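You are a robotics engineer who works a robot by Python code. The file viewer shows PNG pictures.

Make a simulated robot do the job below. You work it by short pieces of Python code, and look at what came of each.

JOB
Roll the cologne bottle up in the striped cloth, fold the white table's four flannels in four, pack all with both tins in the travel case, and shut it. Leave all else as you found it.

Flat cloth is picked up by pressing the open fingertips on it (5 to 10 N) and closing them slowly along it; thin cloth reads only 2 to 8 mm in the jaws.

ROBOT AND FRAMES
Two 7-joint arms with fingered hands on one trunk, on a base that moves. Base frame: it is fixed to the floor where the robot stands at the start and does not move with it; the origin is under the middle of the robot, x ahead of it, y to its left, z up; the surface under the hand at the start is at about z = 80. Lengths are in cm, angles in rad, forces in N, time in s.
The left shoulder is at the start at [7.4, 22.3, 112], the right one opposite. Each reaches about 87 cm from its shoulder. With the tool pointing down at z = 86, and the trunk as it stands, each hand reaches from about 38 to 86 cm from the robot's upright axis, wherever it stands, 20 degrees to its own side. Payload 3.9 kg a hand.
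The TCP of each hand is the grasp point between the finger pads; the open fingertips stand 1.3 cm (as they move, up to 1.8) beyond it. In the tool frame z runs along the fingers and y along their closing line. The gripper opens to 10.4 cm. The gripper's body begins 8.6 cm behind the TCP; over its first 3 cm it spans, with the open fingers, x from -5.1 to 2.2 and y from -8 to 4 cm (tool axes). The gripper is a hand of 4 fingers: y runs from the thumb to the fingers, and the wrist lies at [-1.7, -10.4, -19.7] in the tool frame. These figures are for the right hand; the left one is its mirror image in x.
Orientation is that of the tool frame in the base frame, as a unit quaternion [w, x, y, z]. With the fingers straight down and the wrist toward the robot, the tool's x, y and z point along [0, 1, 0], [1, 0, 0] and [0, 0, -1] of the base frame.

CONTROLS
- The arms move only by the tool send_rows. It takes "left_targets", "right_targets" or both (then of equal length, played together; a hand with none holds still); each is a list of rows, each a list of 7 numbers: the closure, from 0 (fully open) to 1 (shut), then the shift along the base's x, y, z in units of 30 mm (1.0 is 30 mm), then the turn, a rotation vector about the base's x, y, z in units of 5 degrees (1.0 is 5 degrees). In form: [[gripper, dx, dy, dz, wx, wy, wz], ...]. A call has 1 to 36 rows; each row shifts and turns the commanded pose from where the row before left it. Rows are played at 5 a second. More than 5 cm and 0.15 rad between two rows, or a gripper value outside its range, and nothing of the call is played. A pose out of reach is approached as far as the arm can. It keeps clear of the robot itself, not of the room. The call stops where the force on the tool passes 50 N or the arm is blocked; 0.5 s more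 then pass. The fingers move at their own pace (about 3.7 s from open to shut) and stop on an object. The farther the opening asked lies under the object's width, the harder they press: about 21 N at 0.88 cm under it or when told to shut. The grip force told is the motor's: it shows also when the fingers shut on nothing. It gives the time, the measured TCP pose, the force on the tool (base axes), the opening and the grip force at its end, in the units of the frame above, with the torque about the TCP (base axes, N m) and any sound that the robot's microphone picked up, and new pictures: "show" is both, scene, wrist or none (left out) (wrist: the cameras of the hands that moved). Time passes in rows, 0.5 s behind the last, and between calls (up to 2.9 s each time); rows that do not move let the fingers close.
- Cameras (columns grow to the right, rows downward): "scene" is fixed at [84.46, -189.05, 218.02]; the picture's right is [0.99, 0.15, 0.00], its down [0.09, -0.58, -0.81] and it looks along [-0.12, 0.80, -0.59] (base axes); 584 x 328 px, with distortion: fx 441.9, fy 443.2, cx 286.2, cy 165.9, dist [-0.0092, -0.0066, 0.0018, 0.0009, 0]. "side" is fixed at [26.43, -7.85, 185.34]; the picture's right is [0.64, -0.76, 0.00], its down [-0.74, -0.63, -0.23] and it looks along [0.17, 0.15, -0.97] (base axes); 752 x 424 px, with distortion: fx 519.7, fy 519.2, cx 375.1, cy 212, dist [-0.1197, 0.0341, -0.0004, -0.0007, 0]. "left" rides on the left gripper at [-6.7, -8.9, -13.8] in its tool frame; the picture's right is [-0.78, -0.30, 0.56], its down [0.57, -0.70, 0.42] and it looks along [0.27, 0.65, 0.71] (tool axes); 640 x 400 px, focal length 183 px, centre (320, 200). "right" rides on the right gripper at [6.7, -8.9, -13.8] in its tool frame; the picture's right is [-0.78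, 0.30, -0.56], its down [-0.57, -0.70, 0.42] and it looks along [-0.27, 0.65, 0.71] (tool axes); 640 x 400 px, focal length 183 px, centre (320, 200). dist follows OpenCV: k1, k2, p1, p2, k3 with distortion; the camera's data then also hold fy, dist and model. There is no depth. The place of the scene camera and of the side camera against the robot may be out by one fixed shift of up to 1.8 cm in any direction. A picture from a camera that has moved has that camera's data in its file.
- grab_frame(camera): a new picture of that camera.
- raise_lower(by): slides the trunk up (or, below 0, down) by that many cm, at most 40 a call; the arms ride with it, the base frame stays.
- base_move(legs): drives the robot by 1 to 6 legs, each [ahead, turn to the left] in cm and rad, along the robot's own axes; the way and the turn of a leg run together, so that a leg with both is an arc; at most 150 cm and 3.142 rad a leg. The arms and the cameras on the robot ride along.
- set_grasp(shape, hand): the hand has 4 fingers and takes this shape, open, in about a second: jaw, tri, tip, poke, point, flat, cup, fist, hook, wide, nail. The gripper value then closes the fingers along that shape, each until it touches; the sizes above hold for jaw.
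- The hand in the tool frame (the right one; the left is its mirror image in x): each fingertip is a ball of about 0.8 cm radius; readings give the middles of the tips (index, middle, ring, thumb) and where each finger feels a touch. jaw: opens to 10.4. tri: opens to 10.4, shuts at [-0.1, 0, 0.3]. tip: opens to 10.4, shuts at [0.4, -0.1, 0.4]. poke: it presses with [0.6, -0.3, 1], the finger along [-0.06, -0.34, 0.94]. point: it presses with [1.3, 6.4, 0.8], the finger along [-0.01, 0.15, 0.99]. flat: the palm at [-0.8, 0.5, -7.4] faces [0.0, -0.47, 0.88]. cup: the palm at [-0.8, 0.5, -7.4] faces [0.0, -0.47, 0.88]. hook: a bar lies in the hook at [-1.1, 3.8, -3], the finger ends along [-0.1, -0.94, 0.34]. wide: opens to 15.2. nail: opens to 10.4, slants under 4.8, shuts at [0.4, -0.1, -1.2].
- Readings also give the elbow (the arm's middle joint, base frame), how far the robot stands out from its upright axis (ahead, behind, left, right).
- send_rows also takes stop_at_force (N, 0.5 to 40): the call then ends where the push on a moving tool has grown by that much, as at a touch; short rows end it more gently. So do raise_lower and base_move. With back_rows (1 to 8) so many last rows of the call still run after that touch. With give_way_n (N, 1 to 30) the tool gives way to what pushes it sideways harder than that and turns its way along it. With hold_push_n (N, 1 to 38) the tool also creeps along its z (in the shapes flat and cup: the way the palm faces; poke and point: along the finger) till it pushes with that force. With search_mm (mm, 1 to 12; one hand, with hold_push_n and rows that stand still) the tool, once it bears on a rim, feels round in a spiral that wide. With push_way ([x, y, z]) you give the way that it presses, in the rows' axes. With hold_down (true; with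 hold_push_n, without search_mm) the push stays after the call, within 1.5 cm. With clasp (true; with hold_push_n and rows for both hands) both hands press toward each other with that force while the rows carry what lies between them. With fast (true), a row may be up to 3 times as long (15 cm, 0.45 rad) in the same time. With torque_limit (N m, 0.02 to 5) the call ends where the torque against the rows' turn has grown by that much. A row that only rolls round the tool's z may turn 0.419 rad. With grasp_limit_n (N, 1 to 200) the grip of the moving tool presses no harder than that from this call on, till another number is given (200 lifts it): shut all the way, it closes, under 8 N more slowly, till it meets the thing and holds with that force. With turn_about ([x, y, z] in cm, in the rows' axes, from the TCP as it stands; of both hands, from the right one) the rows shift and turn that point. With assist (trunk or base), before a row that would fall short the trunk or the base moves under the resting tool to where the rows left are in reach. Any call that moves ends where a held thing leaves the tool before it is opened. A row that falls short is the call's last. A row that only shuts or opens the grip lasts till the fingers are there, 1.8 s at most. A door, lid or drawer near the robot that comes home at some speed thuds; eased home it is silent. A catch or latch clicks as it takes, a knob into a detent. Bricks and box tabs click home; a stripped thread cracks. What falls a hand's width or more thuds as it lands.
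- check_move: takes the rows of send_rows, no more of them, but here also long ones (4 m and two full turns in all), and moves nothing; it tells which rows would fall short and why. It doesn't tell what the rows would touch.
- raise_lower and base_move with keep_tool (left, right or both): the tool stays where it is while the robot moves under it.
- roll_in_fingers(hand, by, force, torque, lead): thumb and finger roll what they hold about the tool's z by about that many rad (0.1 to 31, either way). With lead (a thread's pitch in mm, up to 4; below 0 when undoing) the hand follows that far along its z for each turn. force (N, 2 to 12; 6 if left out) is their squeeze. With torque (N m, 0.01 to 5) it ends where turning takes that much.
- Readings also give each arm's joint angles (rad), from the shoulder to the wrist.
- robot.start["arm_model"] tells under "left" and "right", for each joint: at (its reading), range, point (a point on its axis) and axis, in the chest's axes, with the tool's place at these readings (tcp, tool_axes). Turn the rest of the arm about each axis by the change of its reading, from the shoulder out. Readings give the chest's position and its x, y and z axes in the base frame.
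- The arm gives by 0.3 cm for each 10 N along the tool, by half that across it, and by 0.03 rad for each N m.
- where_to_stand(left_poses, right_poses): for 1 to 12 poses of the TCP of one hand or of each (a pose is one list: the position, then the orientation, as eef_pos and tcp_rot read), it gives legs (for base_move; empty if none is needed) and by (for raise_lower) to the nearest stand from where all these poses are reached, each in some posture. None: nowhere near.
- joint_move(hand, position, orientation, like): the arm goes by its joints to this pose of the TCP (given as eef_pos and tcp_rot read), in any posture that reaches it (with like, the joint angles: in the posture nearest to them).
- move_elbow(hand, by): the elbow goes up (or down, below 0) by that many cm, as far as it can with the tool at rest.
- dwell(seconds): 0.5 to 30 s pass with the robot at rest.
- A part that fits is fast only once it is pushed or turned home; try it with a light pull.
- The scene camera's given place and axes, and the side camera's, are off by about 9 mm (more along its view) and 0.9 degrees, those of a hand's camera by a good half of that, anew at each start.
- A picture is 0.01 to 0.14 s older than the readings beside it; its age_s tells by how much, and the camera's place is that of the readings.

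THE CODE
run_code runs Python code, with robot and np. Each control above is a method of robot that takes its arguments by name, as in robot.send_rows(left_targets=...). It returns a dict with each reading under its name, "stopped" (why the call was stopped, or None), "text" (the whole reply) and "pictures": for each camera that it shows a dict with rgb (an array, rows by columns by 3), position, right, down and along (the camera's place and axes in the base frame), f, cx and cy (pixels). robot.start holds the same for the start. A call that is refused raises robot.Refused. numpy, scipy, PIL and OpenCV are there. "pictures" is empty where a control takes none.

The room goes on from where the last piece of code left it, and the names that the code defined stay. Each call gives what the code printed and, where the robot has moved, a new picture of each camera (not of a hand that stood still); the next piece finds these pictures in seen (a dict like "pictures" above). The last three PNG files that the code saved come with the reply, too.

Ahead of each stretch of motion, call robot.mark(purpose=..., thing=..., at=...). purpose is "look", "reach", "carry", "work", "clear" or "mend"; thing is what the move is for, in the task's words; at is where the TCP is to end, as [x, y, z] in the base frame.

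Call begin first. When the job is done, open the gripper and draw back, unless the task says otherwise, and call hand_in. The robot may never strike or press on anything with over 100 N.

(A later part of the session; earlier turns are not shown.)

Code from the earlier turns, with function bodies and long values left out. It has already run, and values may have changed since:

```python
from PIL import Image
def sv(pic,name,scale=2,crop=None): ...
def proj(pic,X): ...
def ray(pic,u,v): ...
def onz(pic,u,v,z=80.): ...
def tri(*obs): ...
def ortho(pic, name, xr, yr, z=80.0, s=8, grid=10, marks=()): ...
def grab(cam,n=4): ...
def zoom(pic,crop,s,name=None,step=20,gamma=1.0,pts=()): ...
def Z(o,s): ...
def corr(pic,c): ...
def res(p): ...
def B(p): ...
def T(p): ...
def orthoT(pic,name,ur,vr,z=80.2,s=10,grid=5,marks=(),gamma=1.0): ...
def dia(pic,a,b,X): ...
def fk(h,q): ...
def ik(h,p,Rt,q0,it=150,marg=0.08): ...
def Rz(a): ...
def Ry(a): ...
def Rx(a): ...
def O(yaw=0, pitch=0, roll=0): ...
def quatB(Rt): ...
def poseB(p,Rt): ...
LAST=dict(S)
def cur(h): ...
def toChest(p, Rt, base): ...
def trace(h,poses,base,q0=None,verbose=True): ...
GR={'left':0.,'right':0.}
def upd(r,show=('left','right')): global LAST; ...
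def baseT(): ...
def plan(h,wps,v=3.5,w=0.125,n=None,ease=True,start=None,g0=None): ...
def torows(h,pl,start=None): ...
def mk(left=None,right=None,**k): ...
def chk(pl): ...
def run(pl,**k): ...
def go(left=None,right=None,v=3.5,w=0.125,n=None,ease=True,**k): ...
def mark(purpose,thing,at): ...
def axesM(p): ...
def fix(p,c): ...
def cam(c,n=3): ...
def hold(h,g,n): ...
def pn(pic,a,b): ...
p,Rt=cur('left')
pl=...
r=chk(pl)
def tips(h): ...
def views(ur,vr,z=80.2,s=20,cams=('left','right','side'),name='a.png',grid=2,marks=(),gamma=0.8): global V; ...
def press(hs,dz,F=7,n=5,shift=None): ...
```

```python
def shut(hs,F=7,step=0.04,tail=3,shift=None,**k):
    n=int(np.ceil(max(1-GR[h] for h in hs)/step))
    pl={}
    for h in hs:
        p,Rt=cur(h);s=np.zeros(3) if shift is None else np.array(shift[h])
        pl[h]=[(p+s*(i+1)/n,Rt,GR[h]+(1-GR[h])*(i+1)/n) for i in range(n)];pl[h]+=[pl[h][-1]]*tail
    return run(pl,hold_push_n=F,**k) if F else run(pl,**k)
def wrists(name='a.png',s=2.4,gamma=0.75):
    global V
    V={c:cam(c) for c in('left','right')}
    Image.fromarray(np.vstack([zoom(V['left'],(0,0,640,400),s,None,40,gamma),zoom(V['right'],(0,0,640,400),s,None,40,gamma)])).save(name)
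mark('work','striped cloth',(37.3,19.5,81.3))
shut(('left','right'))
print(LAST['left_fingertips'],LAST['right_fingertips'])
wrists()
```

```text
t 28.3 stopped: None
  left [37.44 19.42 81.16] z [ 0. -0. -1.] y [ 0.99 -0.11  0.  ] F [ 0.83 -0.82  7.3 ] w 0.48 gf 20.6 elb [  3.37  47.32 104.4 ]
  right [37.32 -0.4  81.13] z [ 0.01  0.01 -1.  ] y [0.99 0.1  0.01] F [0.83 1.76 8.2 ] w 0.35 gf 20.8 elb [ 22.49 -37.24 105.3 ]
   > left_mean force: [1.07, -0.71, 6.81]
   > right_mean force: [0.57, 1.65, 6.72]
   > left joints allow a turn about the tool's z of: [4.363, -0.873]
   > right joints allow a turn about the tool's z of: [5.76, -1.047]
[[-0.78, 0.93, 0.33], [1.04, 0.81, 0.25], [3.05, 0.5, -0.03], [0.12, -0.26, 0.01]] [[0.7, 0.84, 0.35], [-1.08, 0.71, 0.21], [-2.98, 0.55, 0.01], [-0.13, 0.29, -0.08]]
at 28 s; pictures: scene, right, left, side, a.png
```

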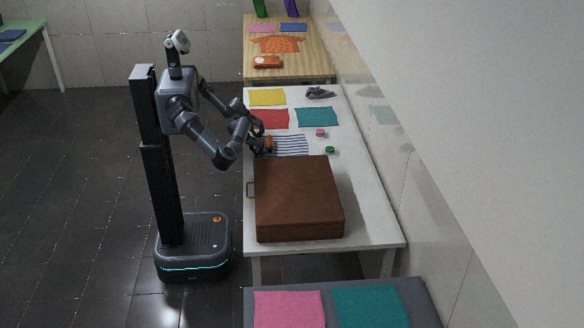

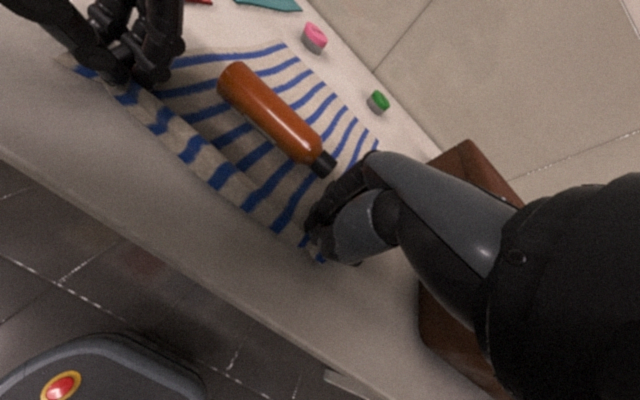

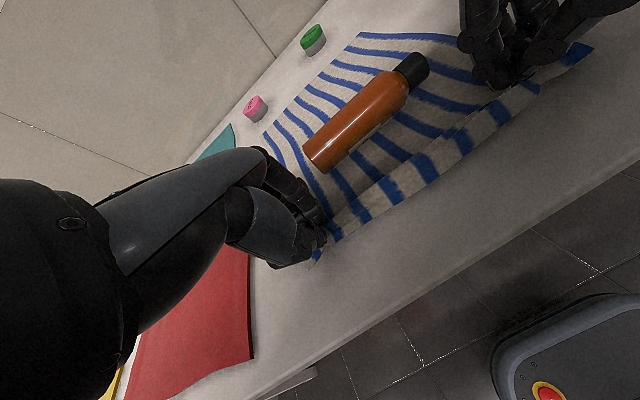

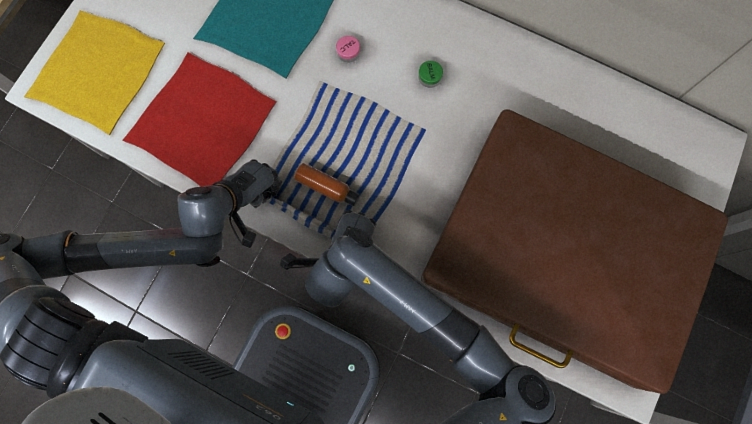

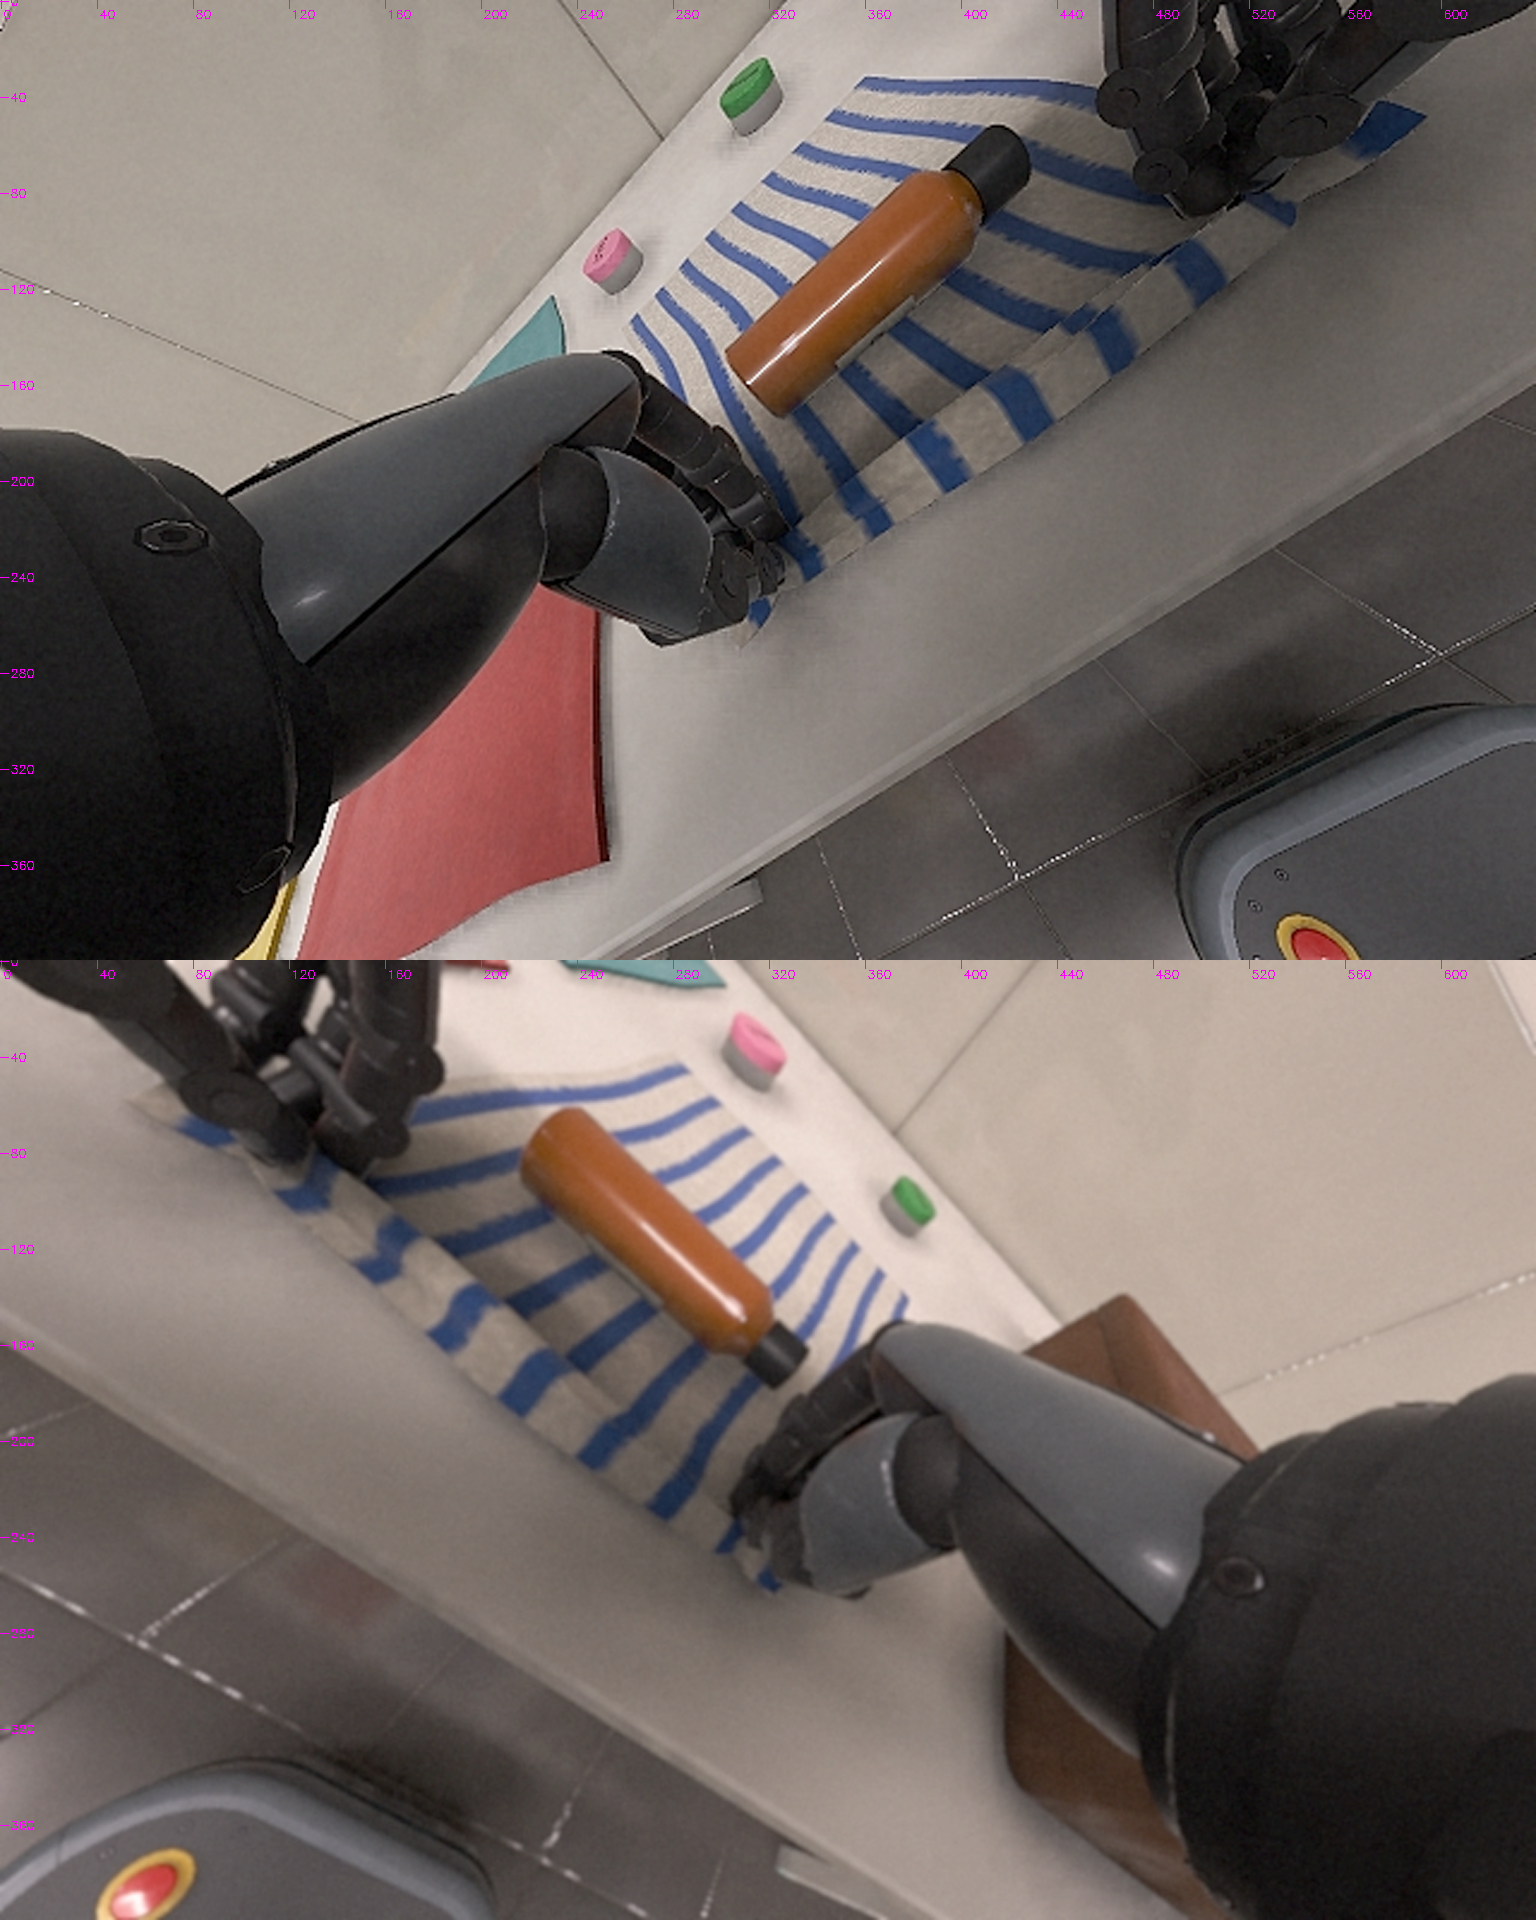

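```python
def both(wl,vl,vr,yl=-6,yr=6):
    return dict(left=[((u,vl,z),Ry(-pt)@O(yl),g) for u,z,pt,g in wl],right=[((u,vr,z),Ry(-pt)@O(yr),g) for u,z,pt,g in wl])
mark('work','striped cloth',(43,19.5,86.6))
go(**both([(38.3,83.8,-2,1),(40.5,85.8,-9,1),(43,86.6,-18,1)],19.5,-0.5),v=1.2,w=0.08)
wrists()
Sd=cam('side');Sc=cam('scene',6);zoom(Sd,(230,80,450,300),5,'b.png',gamma=0.8);zoom(Sc,(235,105,335,175),10,'c.png')
```

```text
t 30.7 stopped: None
  left [42.92 19.52 86.23] z [-0.31  0.01 -0.95] y [ 0.94 -0.1  -0.31] F [ 0.25 -0.26 -0.3 ] w 0.35 gf 20.8 elb [ 13.43  45.62 105.6 ]
  right [43.04 -0.53 86.3 ] z [-0.31 -0.01 -0.95] y [ 0.94  0.11 -0.31] F [-0.03  0.32  0.3 ] w 0.29 gf 21.5 elb [ 26.23 -34.92 108.52]
   > left joints allow a turn about the tool's z of: [3.84, -0.873]
   > right joints allow a turn about the tool's z of: [6.283, -0.698]
at 31 s; pictures: scene, right, left, side, a.png, b.png, c.png
```

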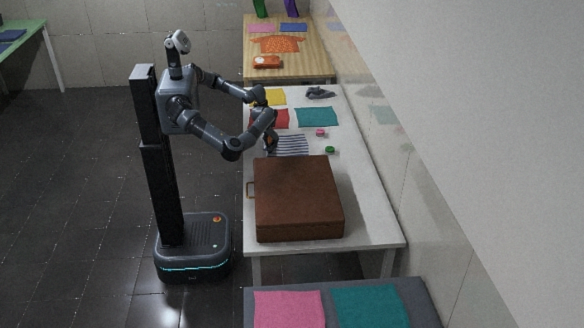

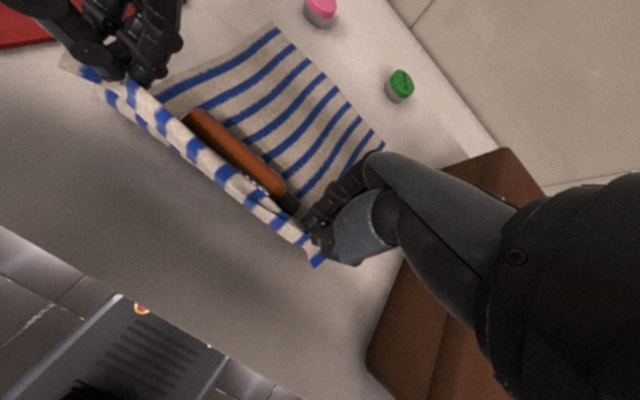

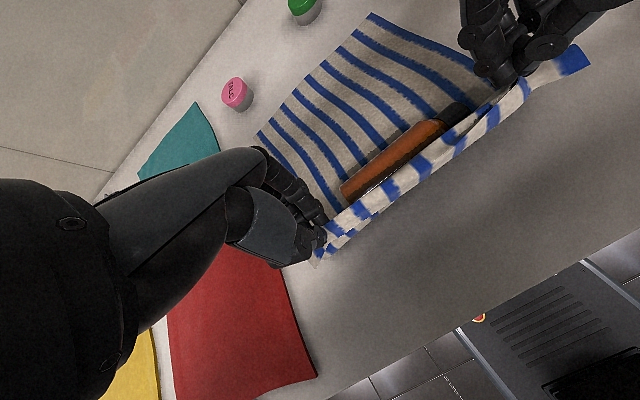

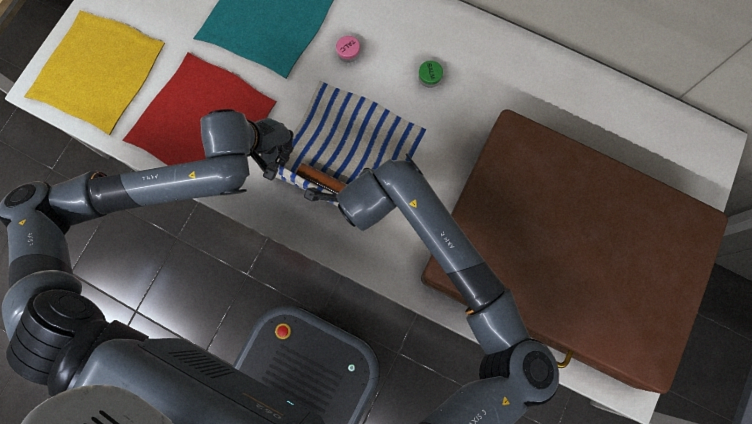

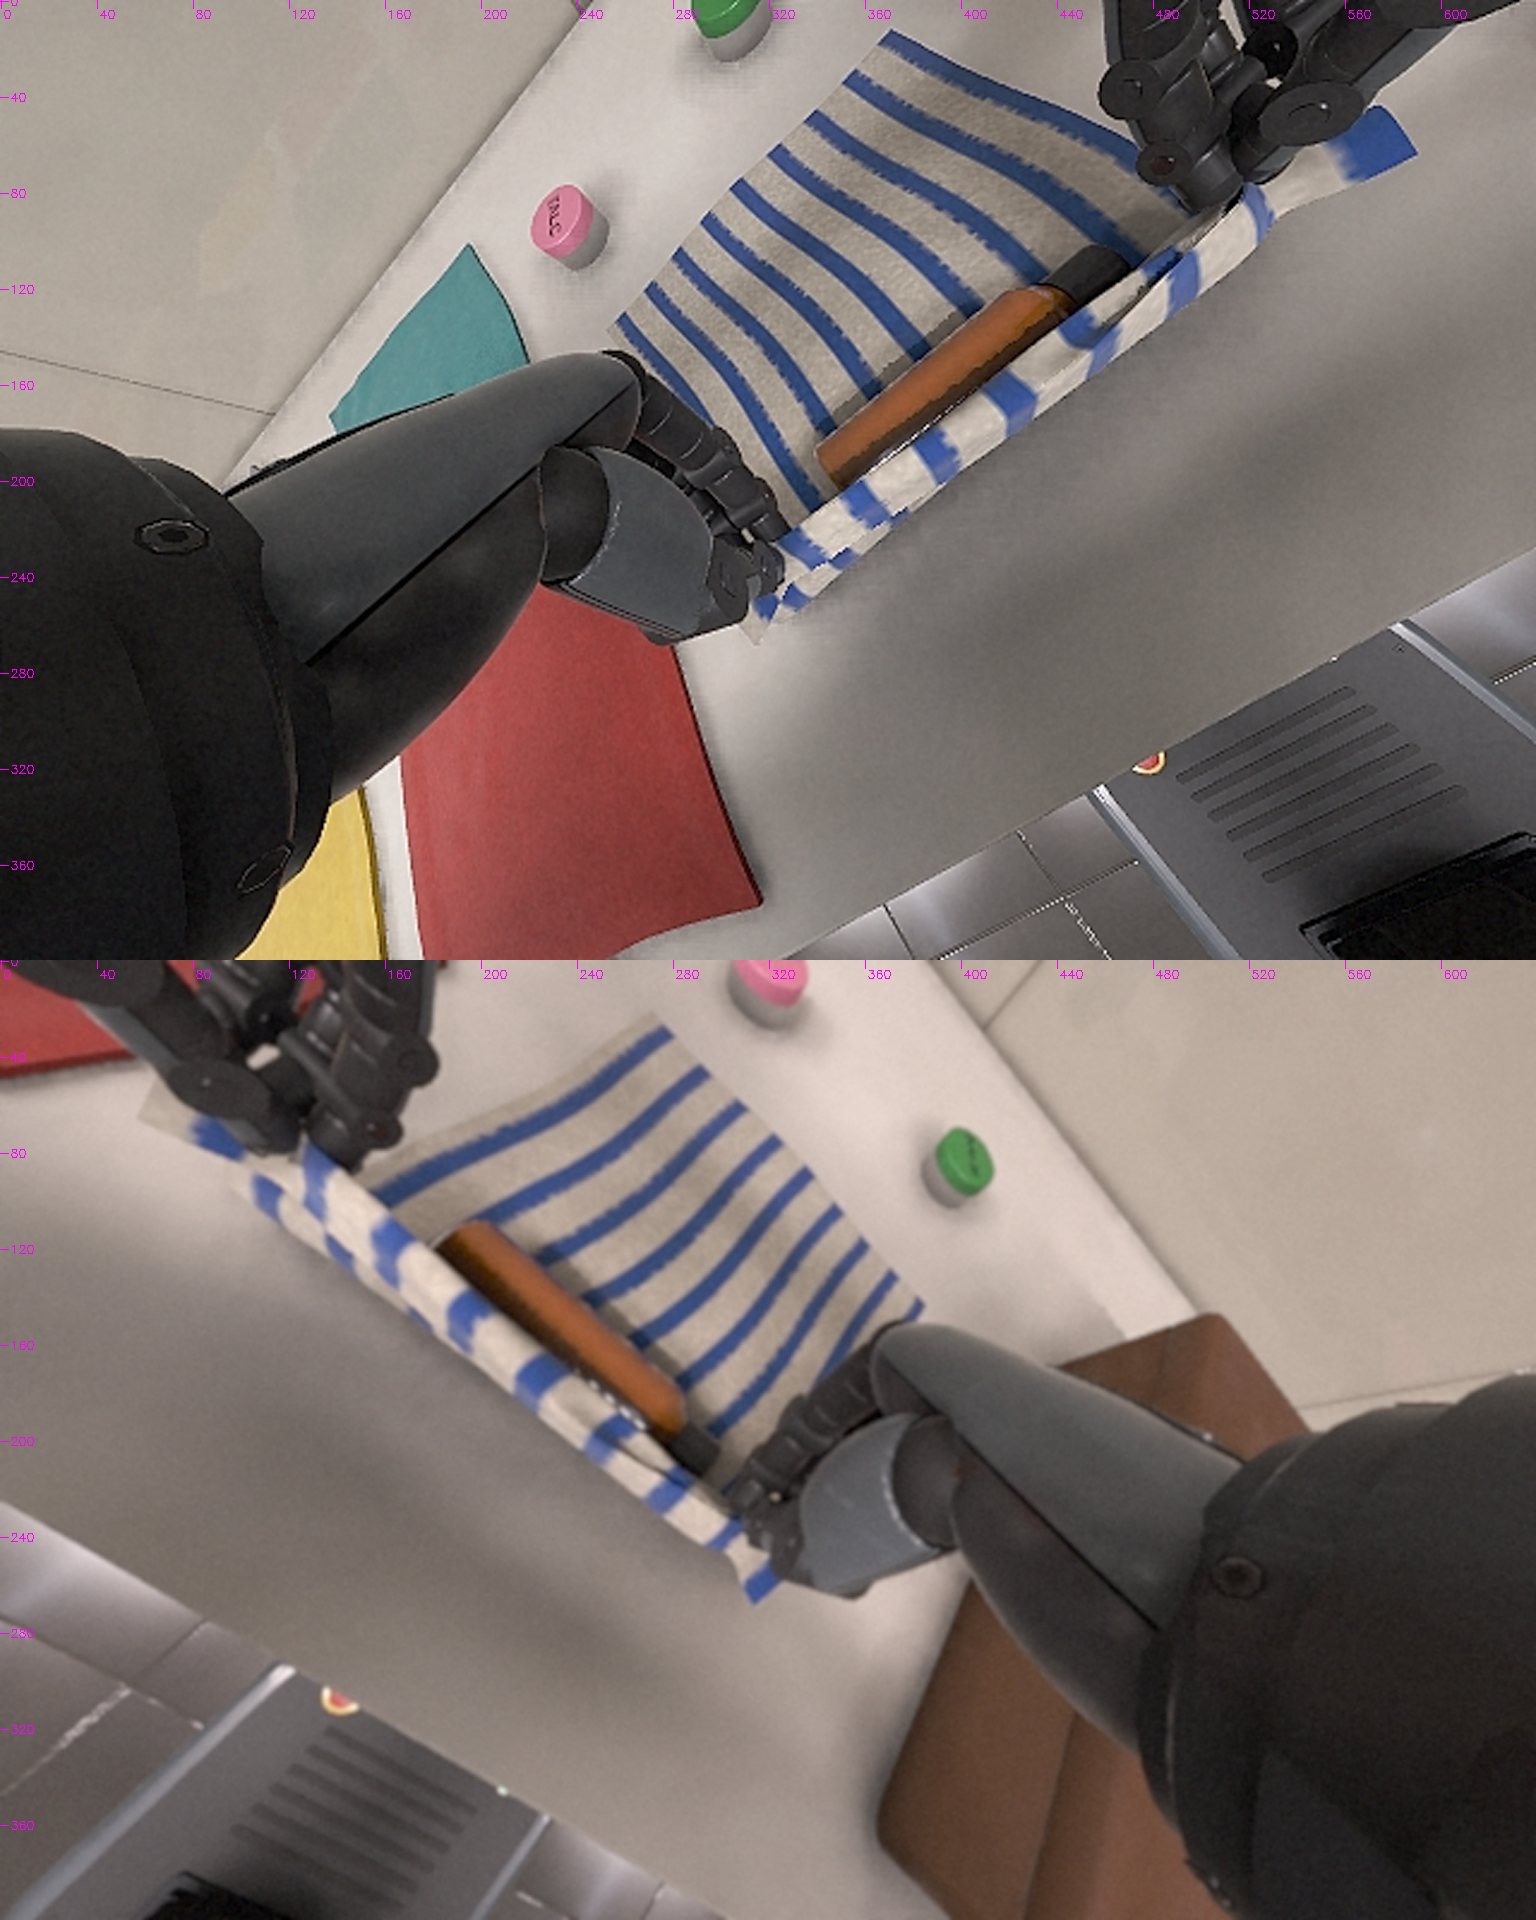

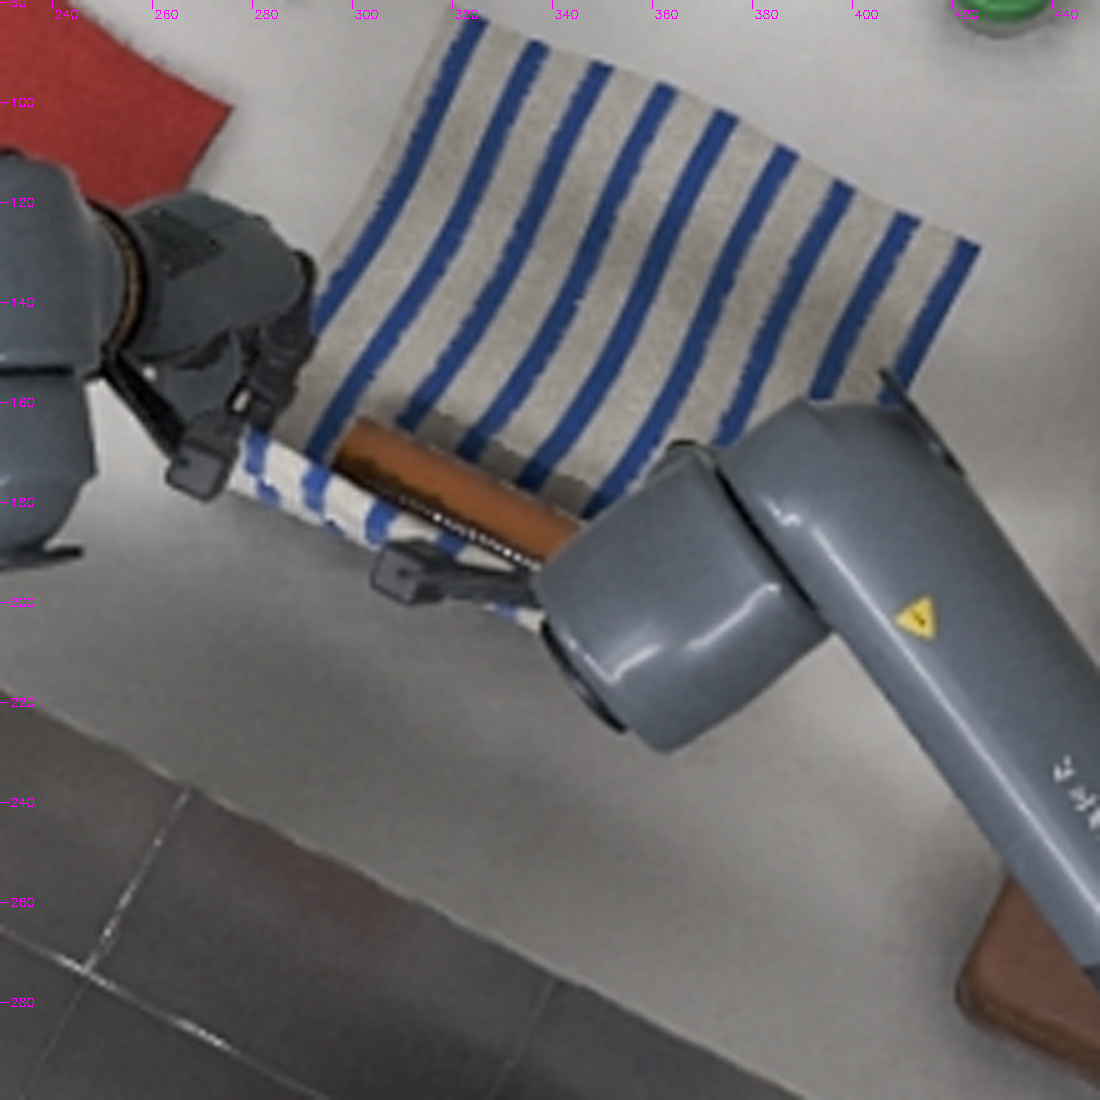

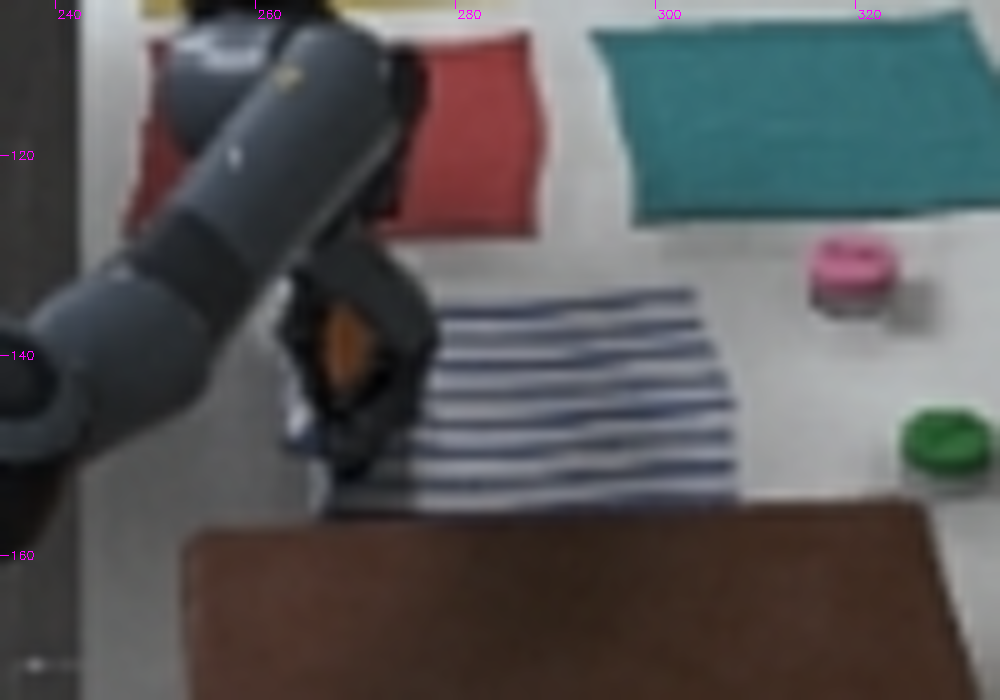

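```python
pl=mk(**both([(45.3,86.2,-27,1),(47.4,85.0,-35,1)],19.5,-0.5),v=1.2,w=0.08)
r=chk(pl)
if 'every row' in r['text']:
    mark('work','striped cloth',(47.4,19.5,85))
    run(pl)
    wrists()
    Sd=cam('side');Sc=cam('scene',6);zoom(Sc,(235,105,335,175),10,'c.png')
```

```text
6 rows: every row is in reach
left fingertips at the last pose, as now bent (base frame): [[42.2, 29.2, 84.2], [41.9, 31.1, 84.2], [41.4, 33.0, 84.6], [41.3, 30.0, 85.2]]
right fingertips at the last pose, as now bent (base frame): [[46.4, 11.3, 84.3], [47.0, 9.6, 84.3], [47.5, 7.7, 84.5], [46.5, 10.4, 84.9]]
t 32.4 stopped: stopped in row 6 (right hand): the held thing left the tool; the commanded pose is now the measured one
  left [47.38 19.56 85.03] z [-0.58 -0.   -0.82] y [ 0.81 -0.11 -0.58] F [0.12 0.49 0.3 ] w 0.35 gf 20.6 elb [ 20.55  40.95 105.6 ]
  right [47.31 -0.57 84.97] z [-0.58  0.   -0.82] y [ 0.81  0.1  -0.57] F [ 0.1  -0.02  0.1 ] w 0.0 gf 3.6 elb [ 28.66 -29.96 108.6 ]
   > left joints allow a turn about the tool's z of: [1.745, -0.873]
   > right joints allow a turn about the tool's z of: [1.396, -0.349]
   > stopped in row 6 (right hand): the held thing left the tool; the commanded pose is now the measured one
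at 33 s; pictures: scene, right, left, side, a.png, c.png
```

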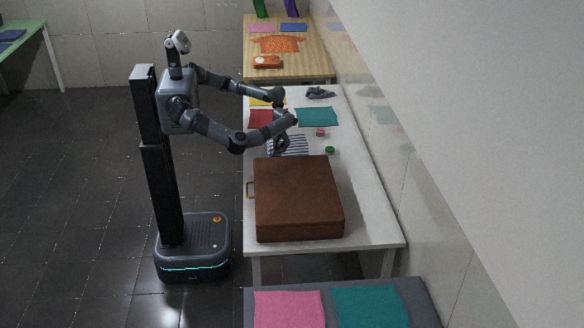

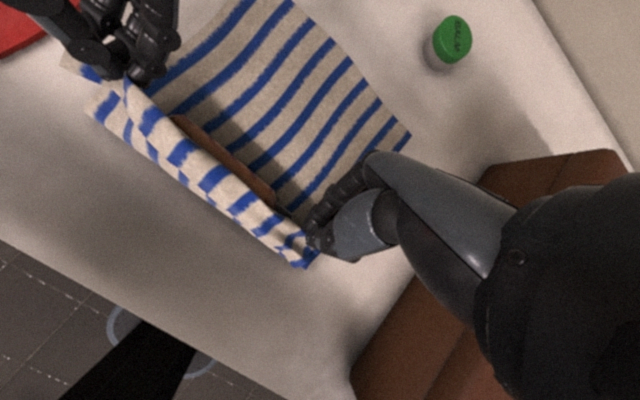

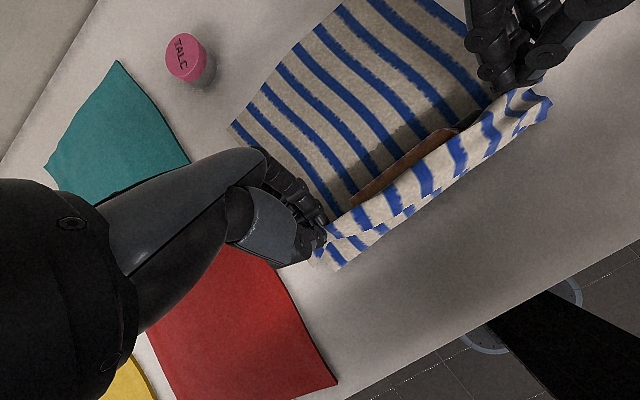

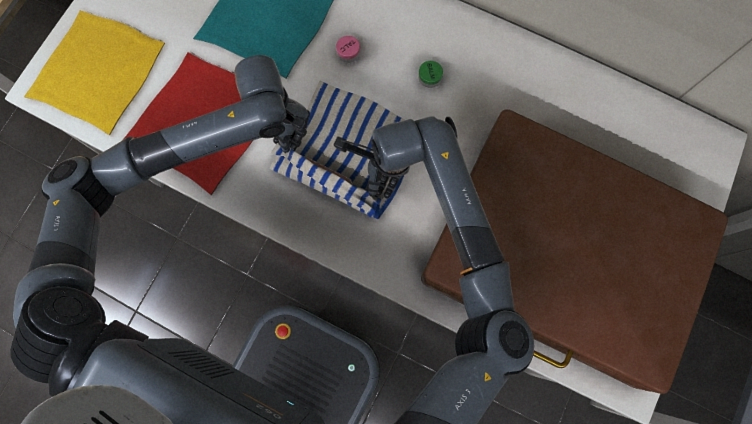

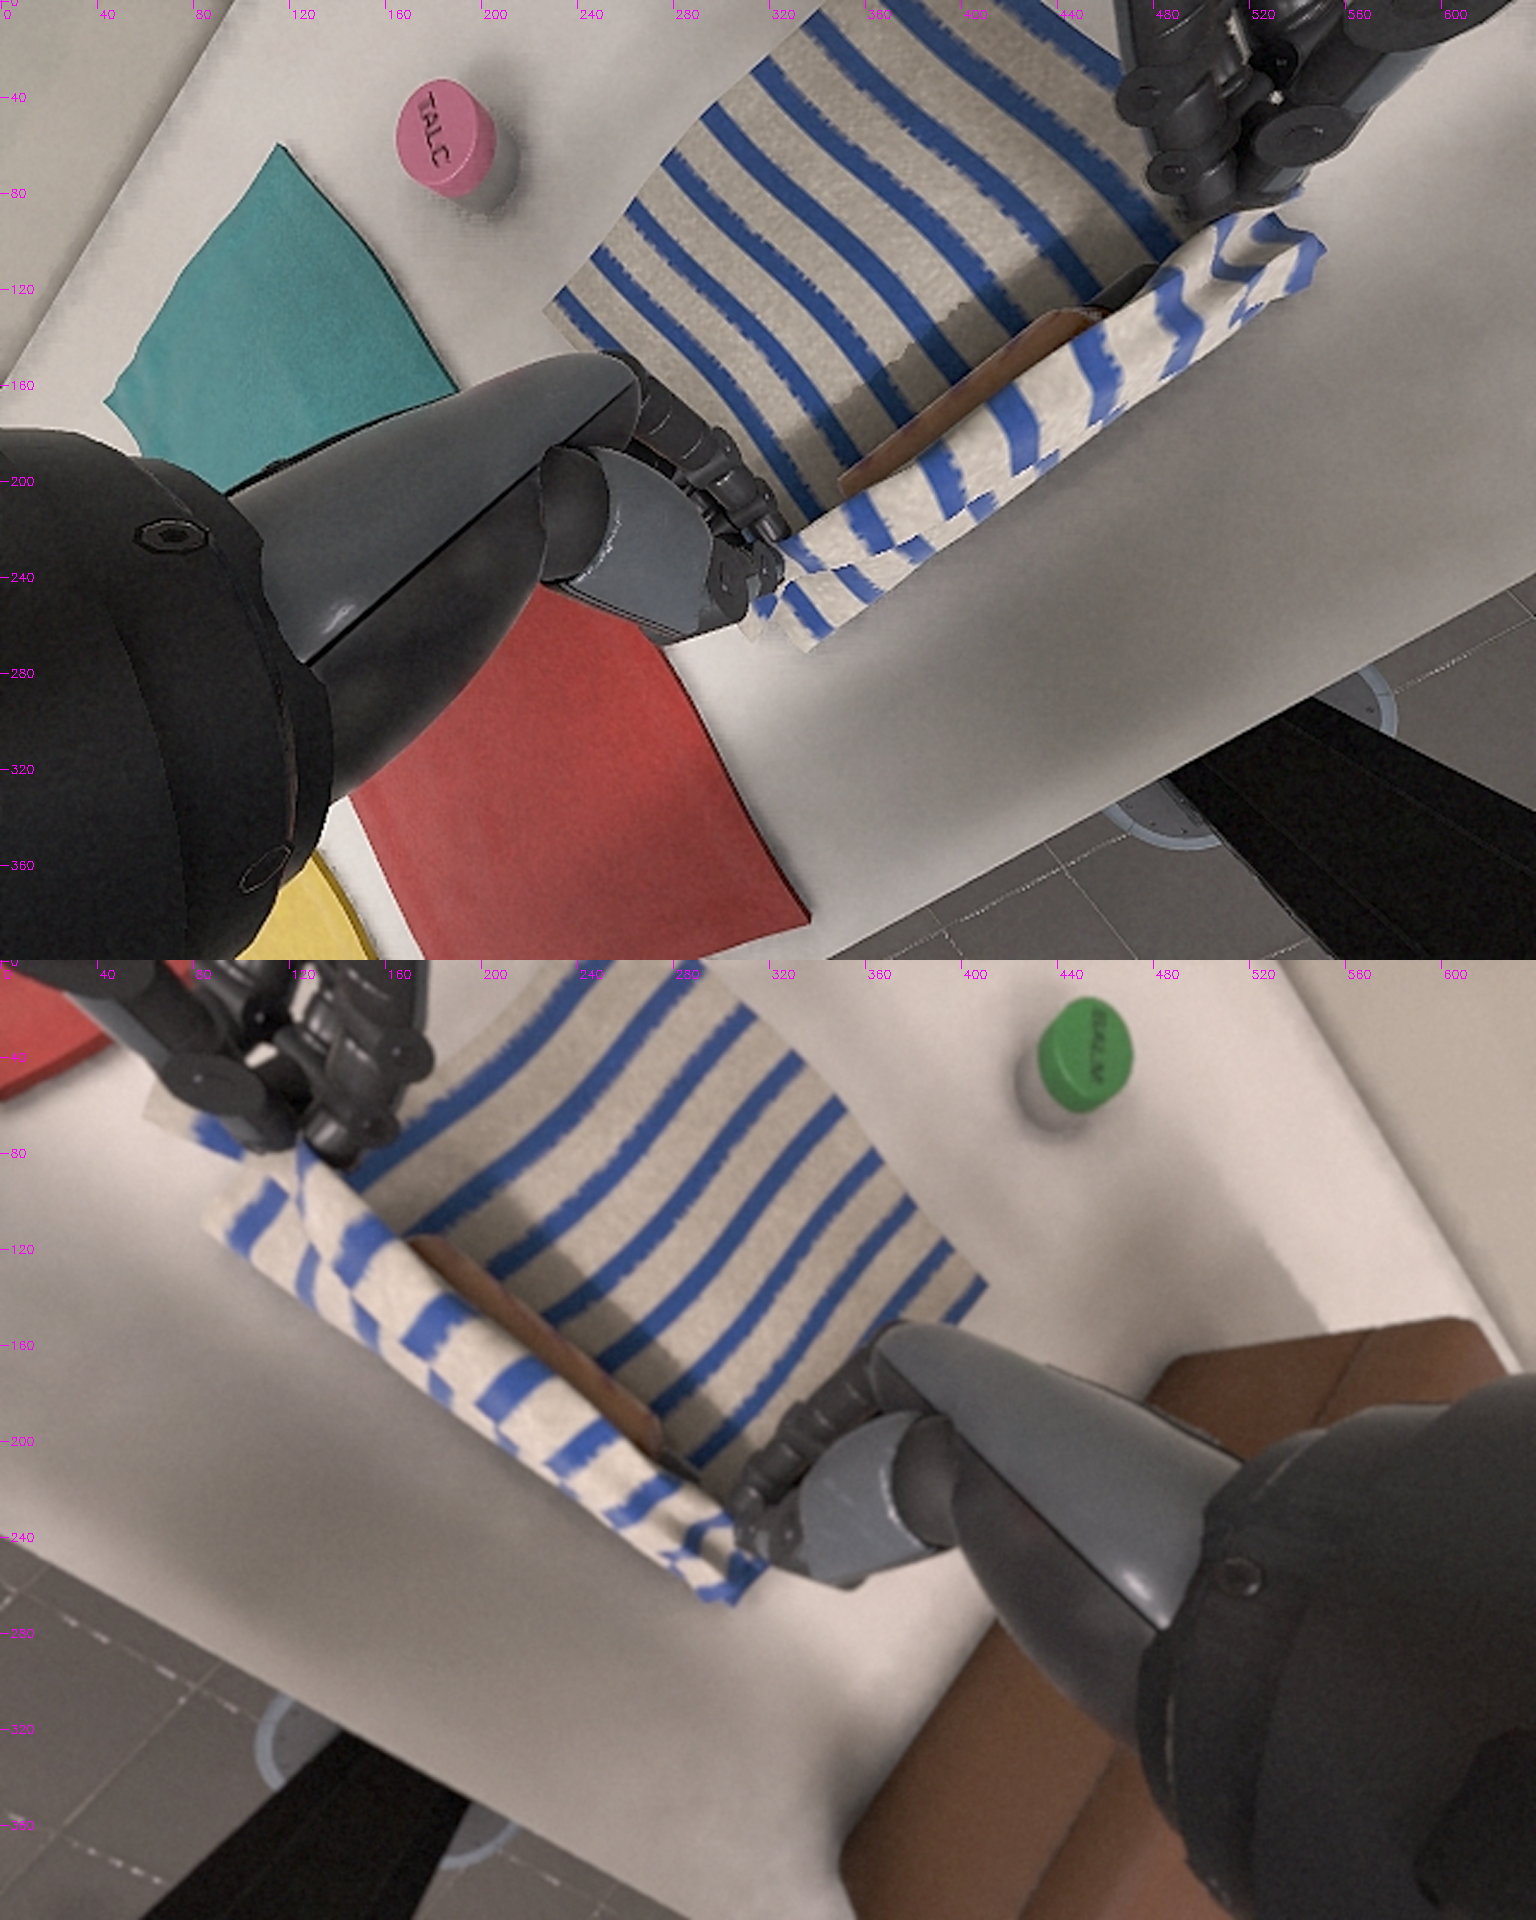

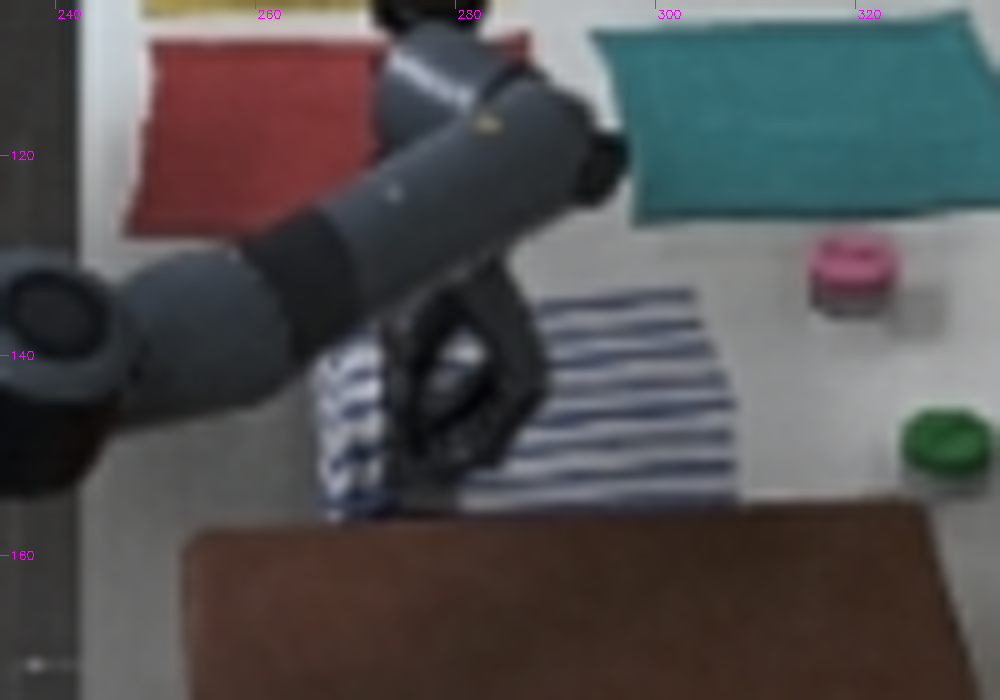

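```python
V={c:cam(c,4) for c in('left','right','side')}
Image.fromarray(np.vstack([orthoT(V[c],None,(36,54),(-8,26),84.3,32,2,(),0.7) for c in V])).save('a.png')
Image.fromarray(np.vstack([zoom(V['left'],(290,50,580,290),5,None,20,0.6)[:,:1400],zoom(V['right'],(50,40,340,290),5,None,20,0.6)[:,:1400]])).save('b.png')
print(LAST['left_fingertips'])
```

```text
[[-0.77, 0.87, 0.4], [1.04, 0.81, 0.25], [3.01, 0.37, 0.06], [0.12, -0.26, 0.01]]
at 33 s; pictures: a.png
```

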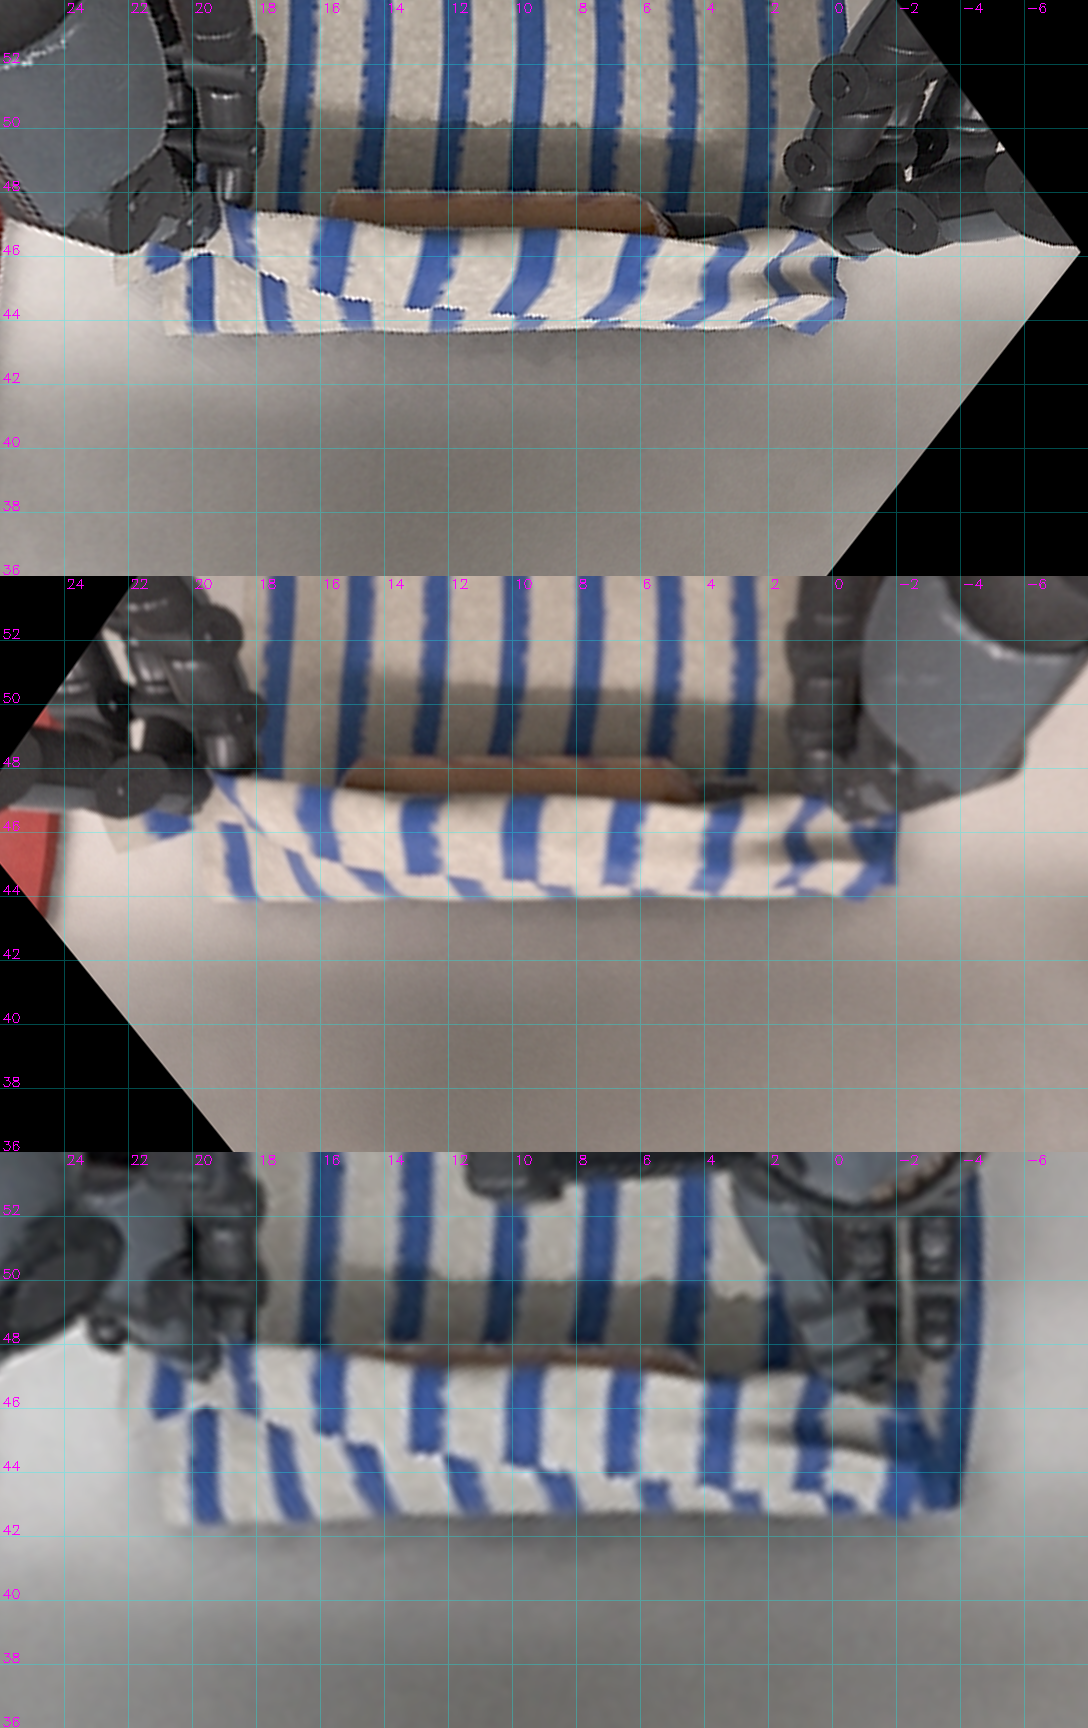

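```python
mark('clear','striped cloth',(50,29,96))
pL,RL=cur('left');pR,RR_=cur('right')
pl=mk(left=[(pL+[0.8,0,-0.5],None,0.92),(pL+[2.0,0,-0.6],None,0.78),(pL+[3.5,0.5,1.5],None,0.72)],right=[(pR+[1.0,0,0.6],None,0.95),(pR+[1.8,0,3],None,0.8)],v=1.0,ease=False)
run(pl)
pl=mk(left=[((52,24,92),O(-10,-20),0.65),((50,31,96),O(-12,-5),0.6)],right=[((45,2,93),O(3,-5),0.4),((39,8,89),O(0,28),0.0)])
r=chk(pl)
if 'every row' in r['text']:
    mark('reach','striped cloth',(39,11,80))
    run(pl)
    upd(robot.set_grasp(shape='flat',hand='right'),('right',));GR['right']=0
    print(LAST['right_fingertips']);print(tips('right'))
    wrists()
```

```text
t 34.8 stopped: None
  left [50.92 20.   86.53] z [-0.58 -0.   -0.82] y [ 0.81 -0.11 -0.57] F [-0.08  0.53  0.1 ] w 2.69 gf 0.1 elb [ 22.86  39.38 106.6 ]
  right [49.12 -0.59 87.9 ] z [-0.58  0.   -0.82] y [ 0.81  0.1  -0.57] F [ 0.17 -0.14  0.  ] w 2.14 gf 0.1 elb [ 29.63 -29.24 110.2 ]
   > left joints allow a turn about the tool's z of: [1.571, -0.873]
   > right joints allow a turn about the tool's z of: [1.396, -0.349]
17 rows: every row is in reach
left fingertips at the last pose, as now bent (base frame): [[43.6, 40.9, 95.4], [43.6, 42.9, 95.4], [43.5, 44.9, 95.8], [39.1, 41.7, 95.9]]
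right fingertips at the last pose, as now bent (base frame): [[37.6, 18.0, 89.5], [38.1, 16.1, 89.5], [38.3, 14.2, 89.9], [34.6, 16.4, 87.9]]
t 38.8 stopped: None
  left [50.   30.99 96.02] z [-0.08  0.02 -1.  ] y [ 0.97 -0.21 -0.09] F [-0.18  0.56  0.2 ] w 3.97 gf 0.1 elb [ 10.32  49.44 111.22]
  right [39.06  7.93 89.06] z [ 0.47 -0.   -0.88] y [0.88 0.   0.47] F [-0.29  0.07 -0.1 ] w 9.86 gf 0.1 elb [ 32.92 -21.48 118.11]
   > left joints allow a turn about the tool's z of: [3.491, -2.269]
   > right joints allow a turn about the tool's z of: [5.236, -2.269]
t 39.7 stopped: None
  right [39.04  7.95 89.06] z [ 0.47 -0.   -0.88] y [0.88 0.   0.47] F [-0.37  0.19  0.1 ] w 0.0 gf 0.1 elb [ 32.92 -21.48 118.11]
[[1.61, 9.2, -2.09], [-1.13, 9.98, -1.39], [-3.75, 9.24, -1.82], [4.89, 5.24, -4.47]]
[[46.16  9.6  95.23]
 [47.19  6.86 94.99]
 [46.34  4.24 95.02]
 [41.54 12.86 95.46]]
at 40 s; pictures: scene, right, left, side, a.png
```

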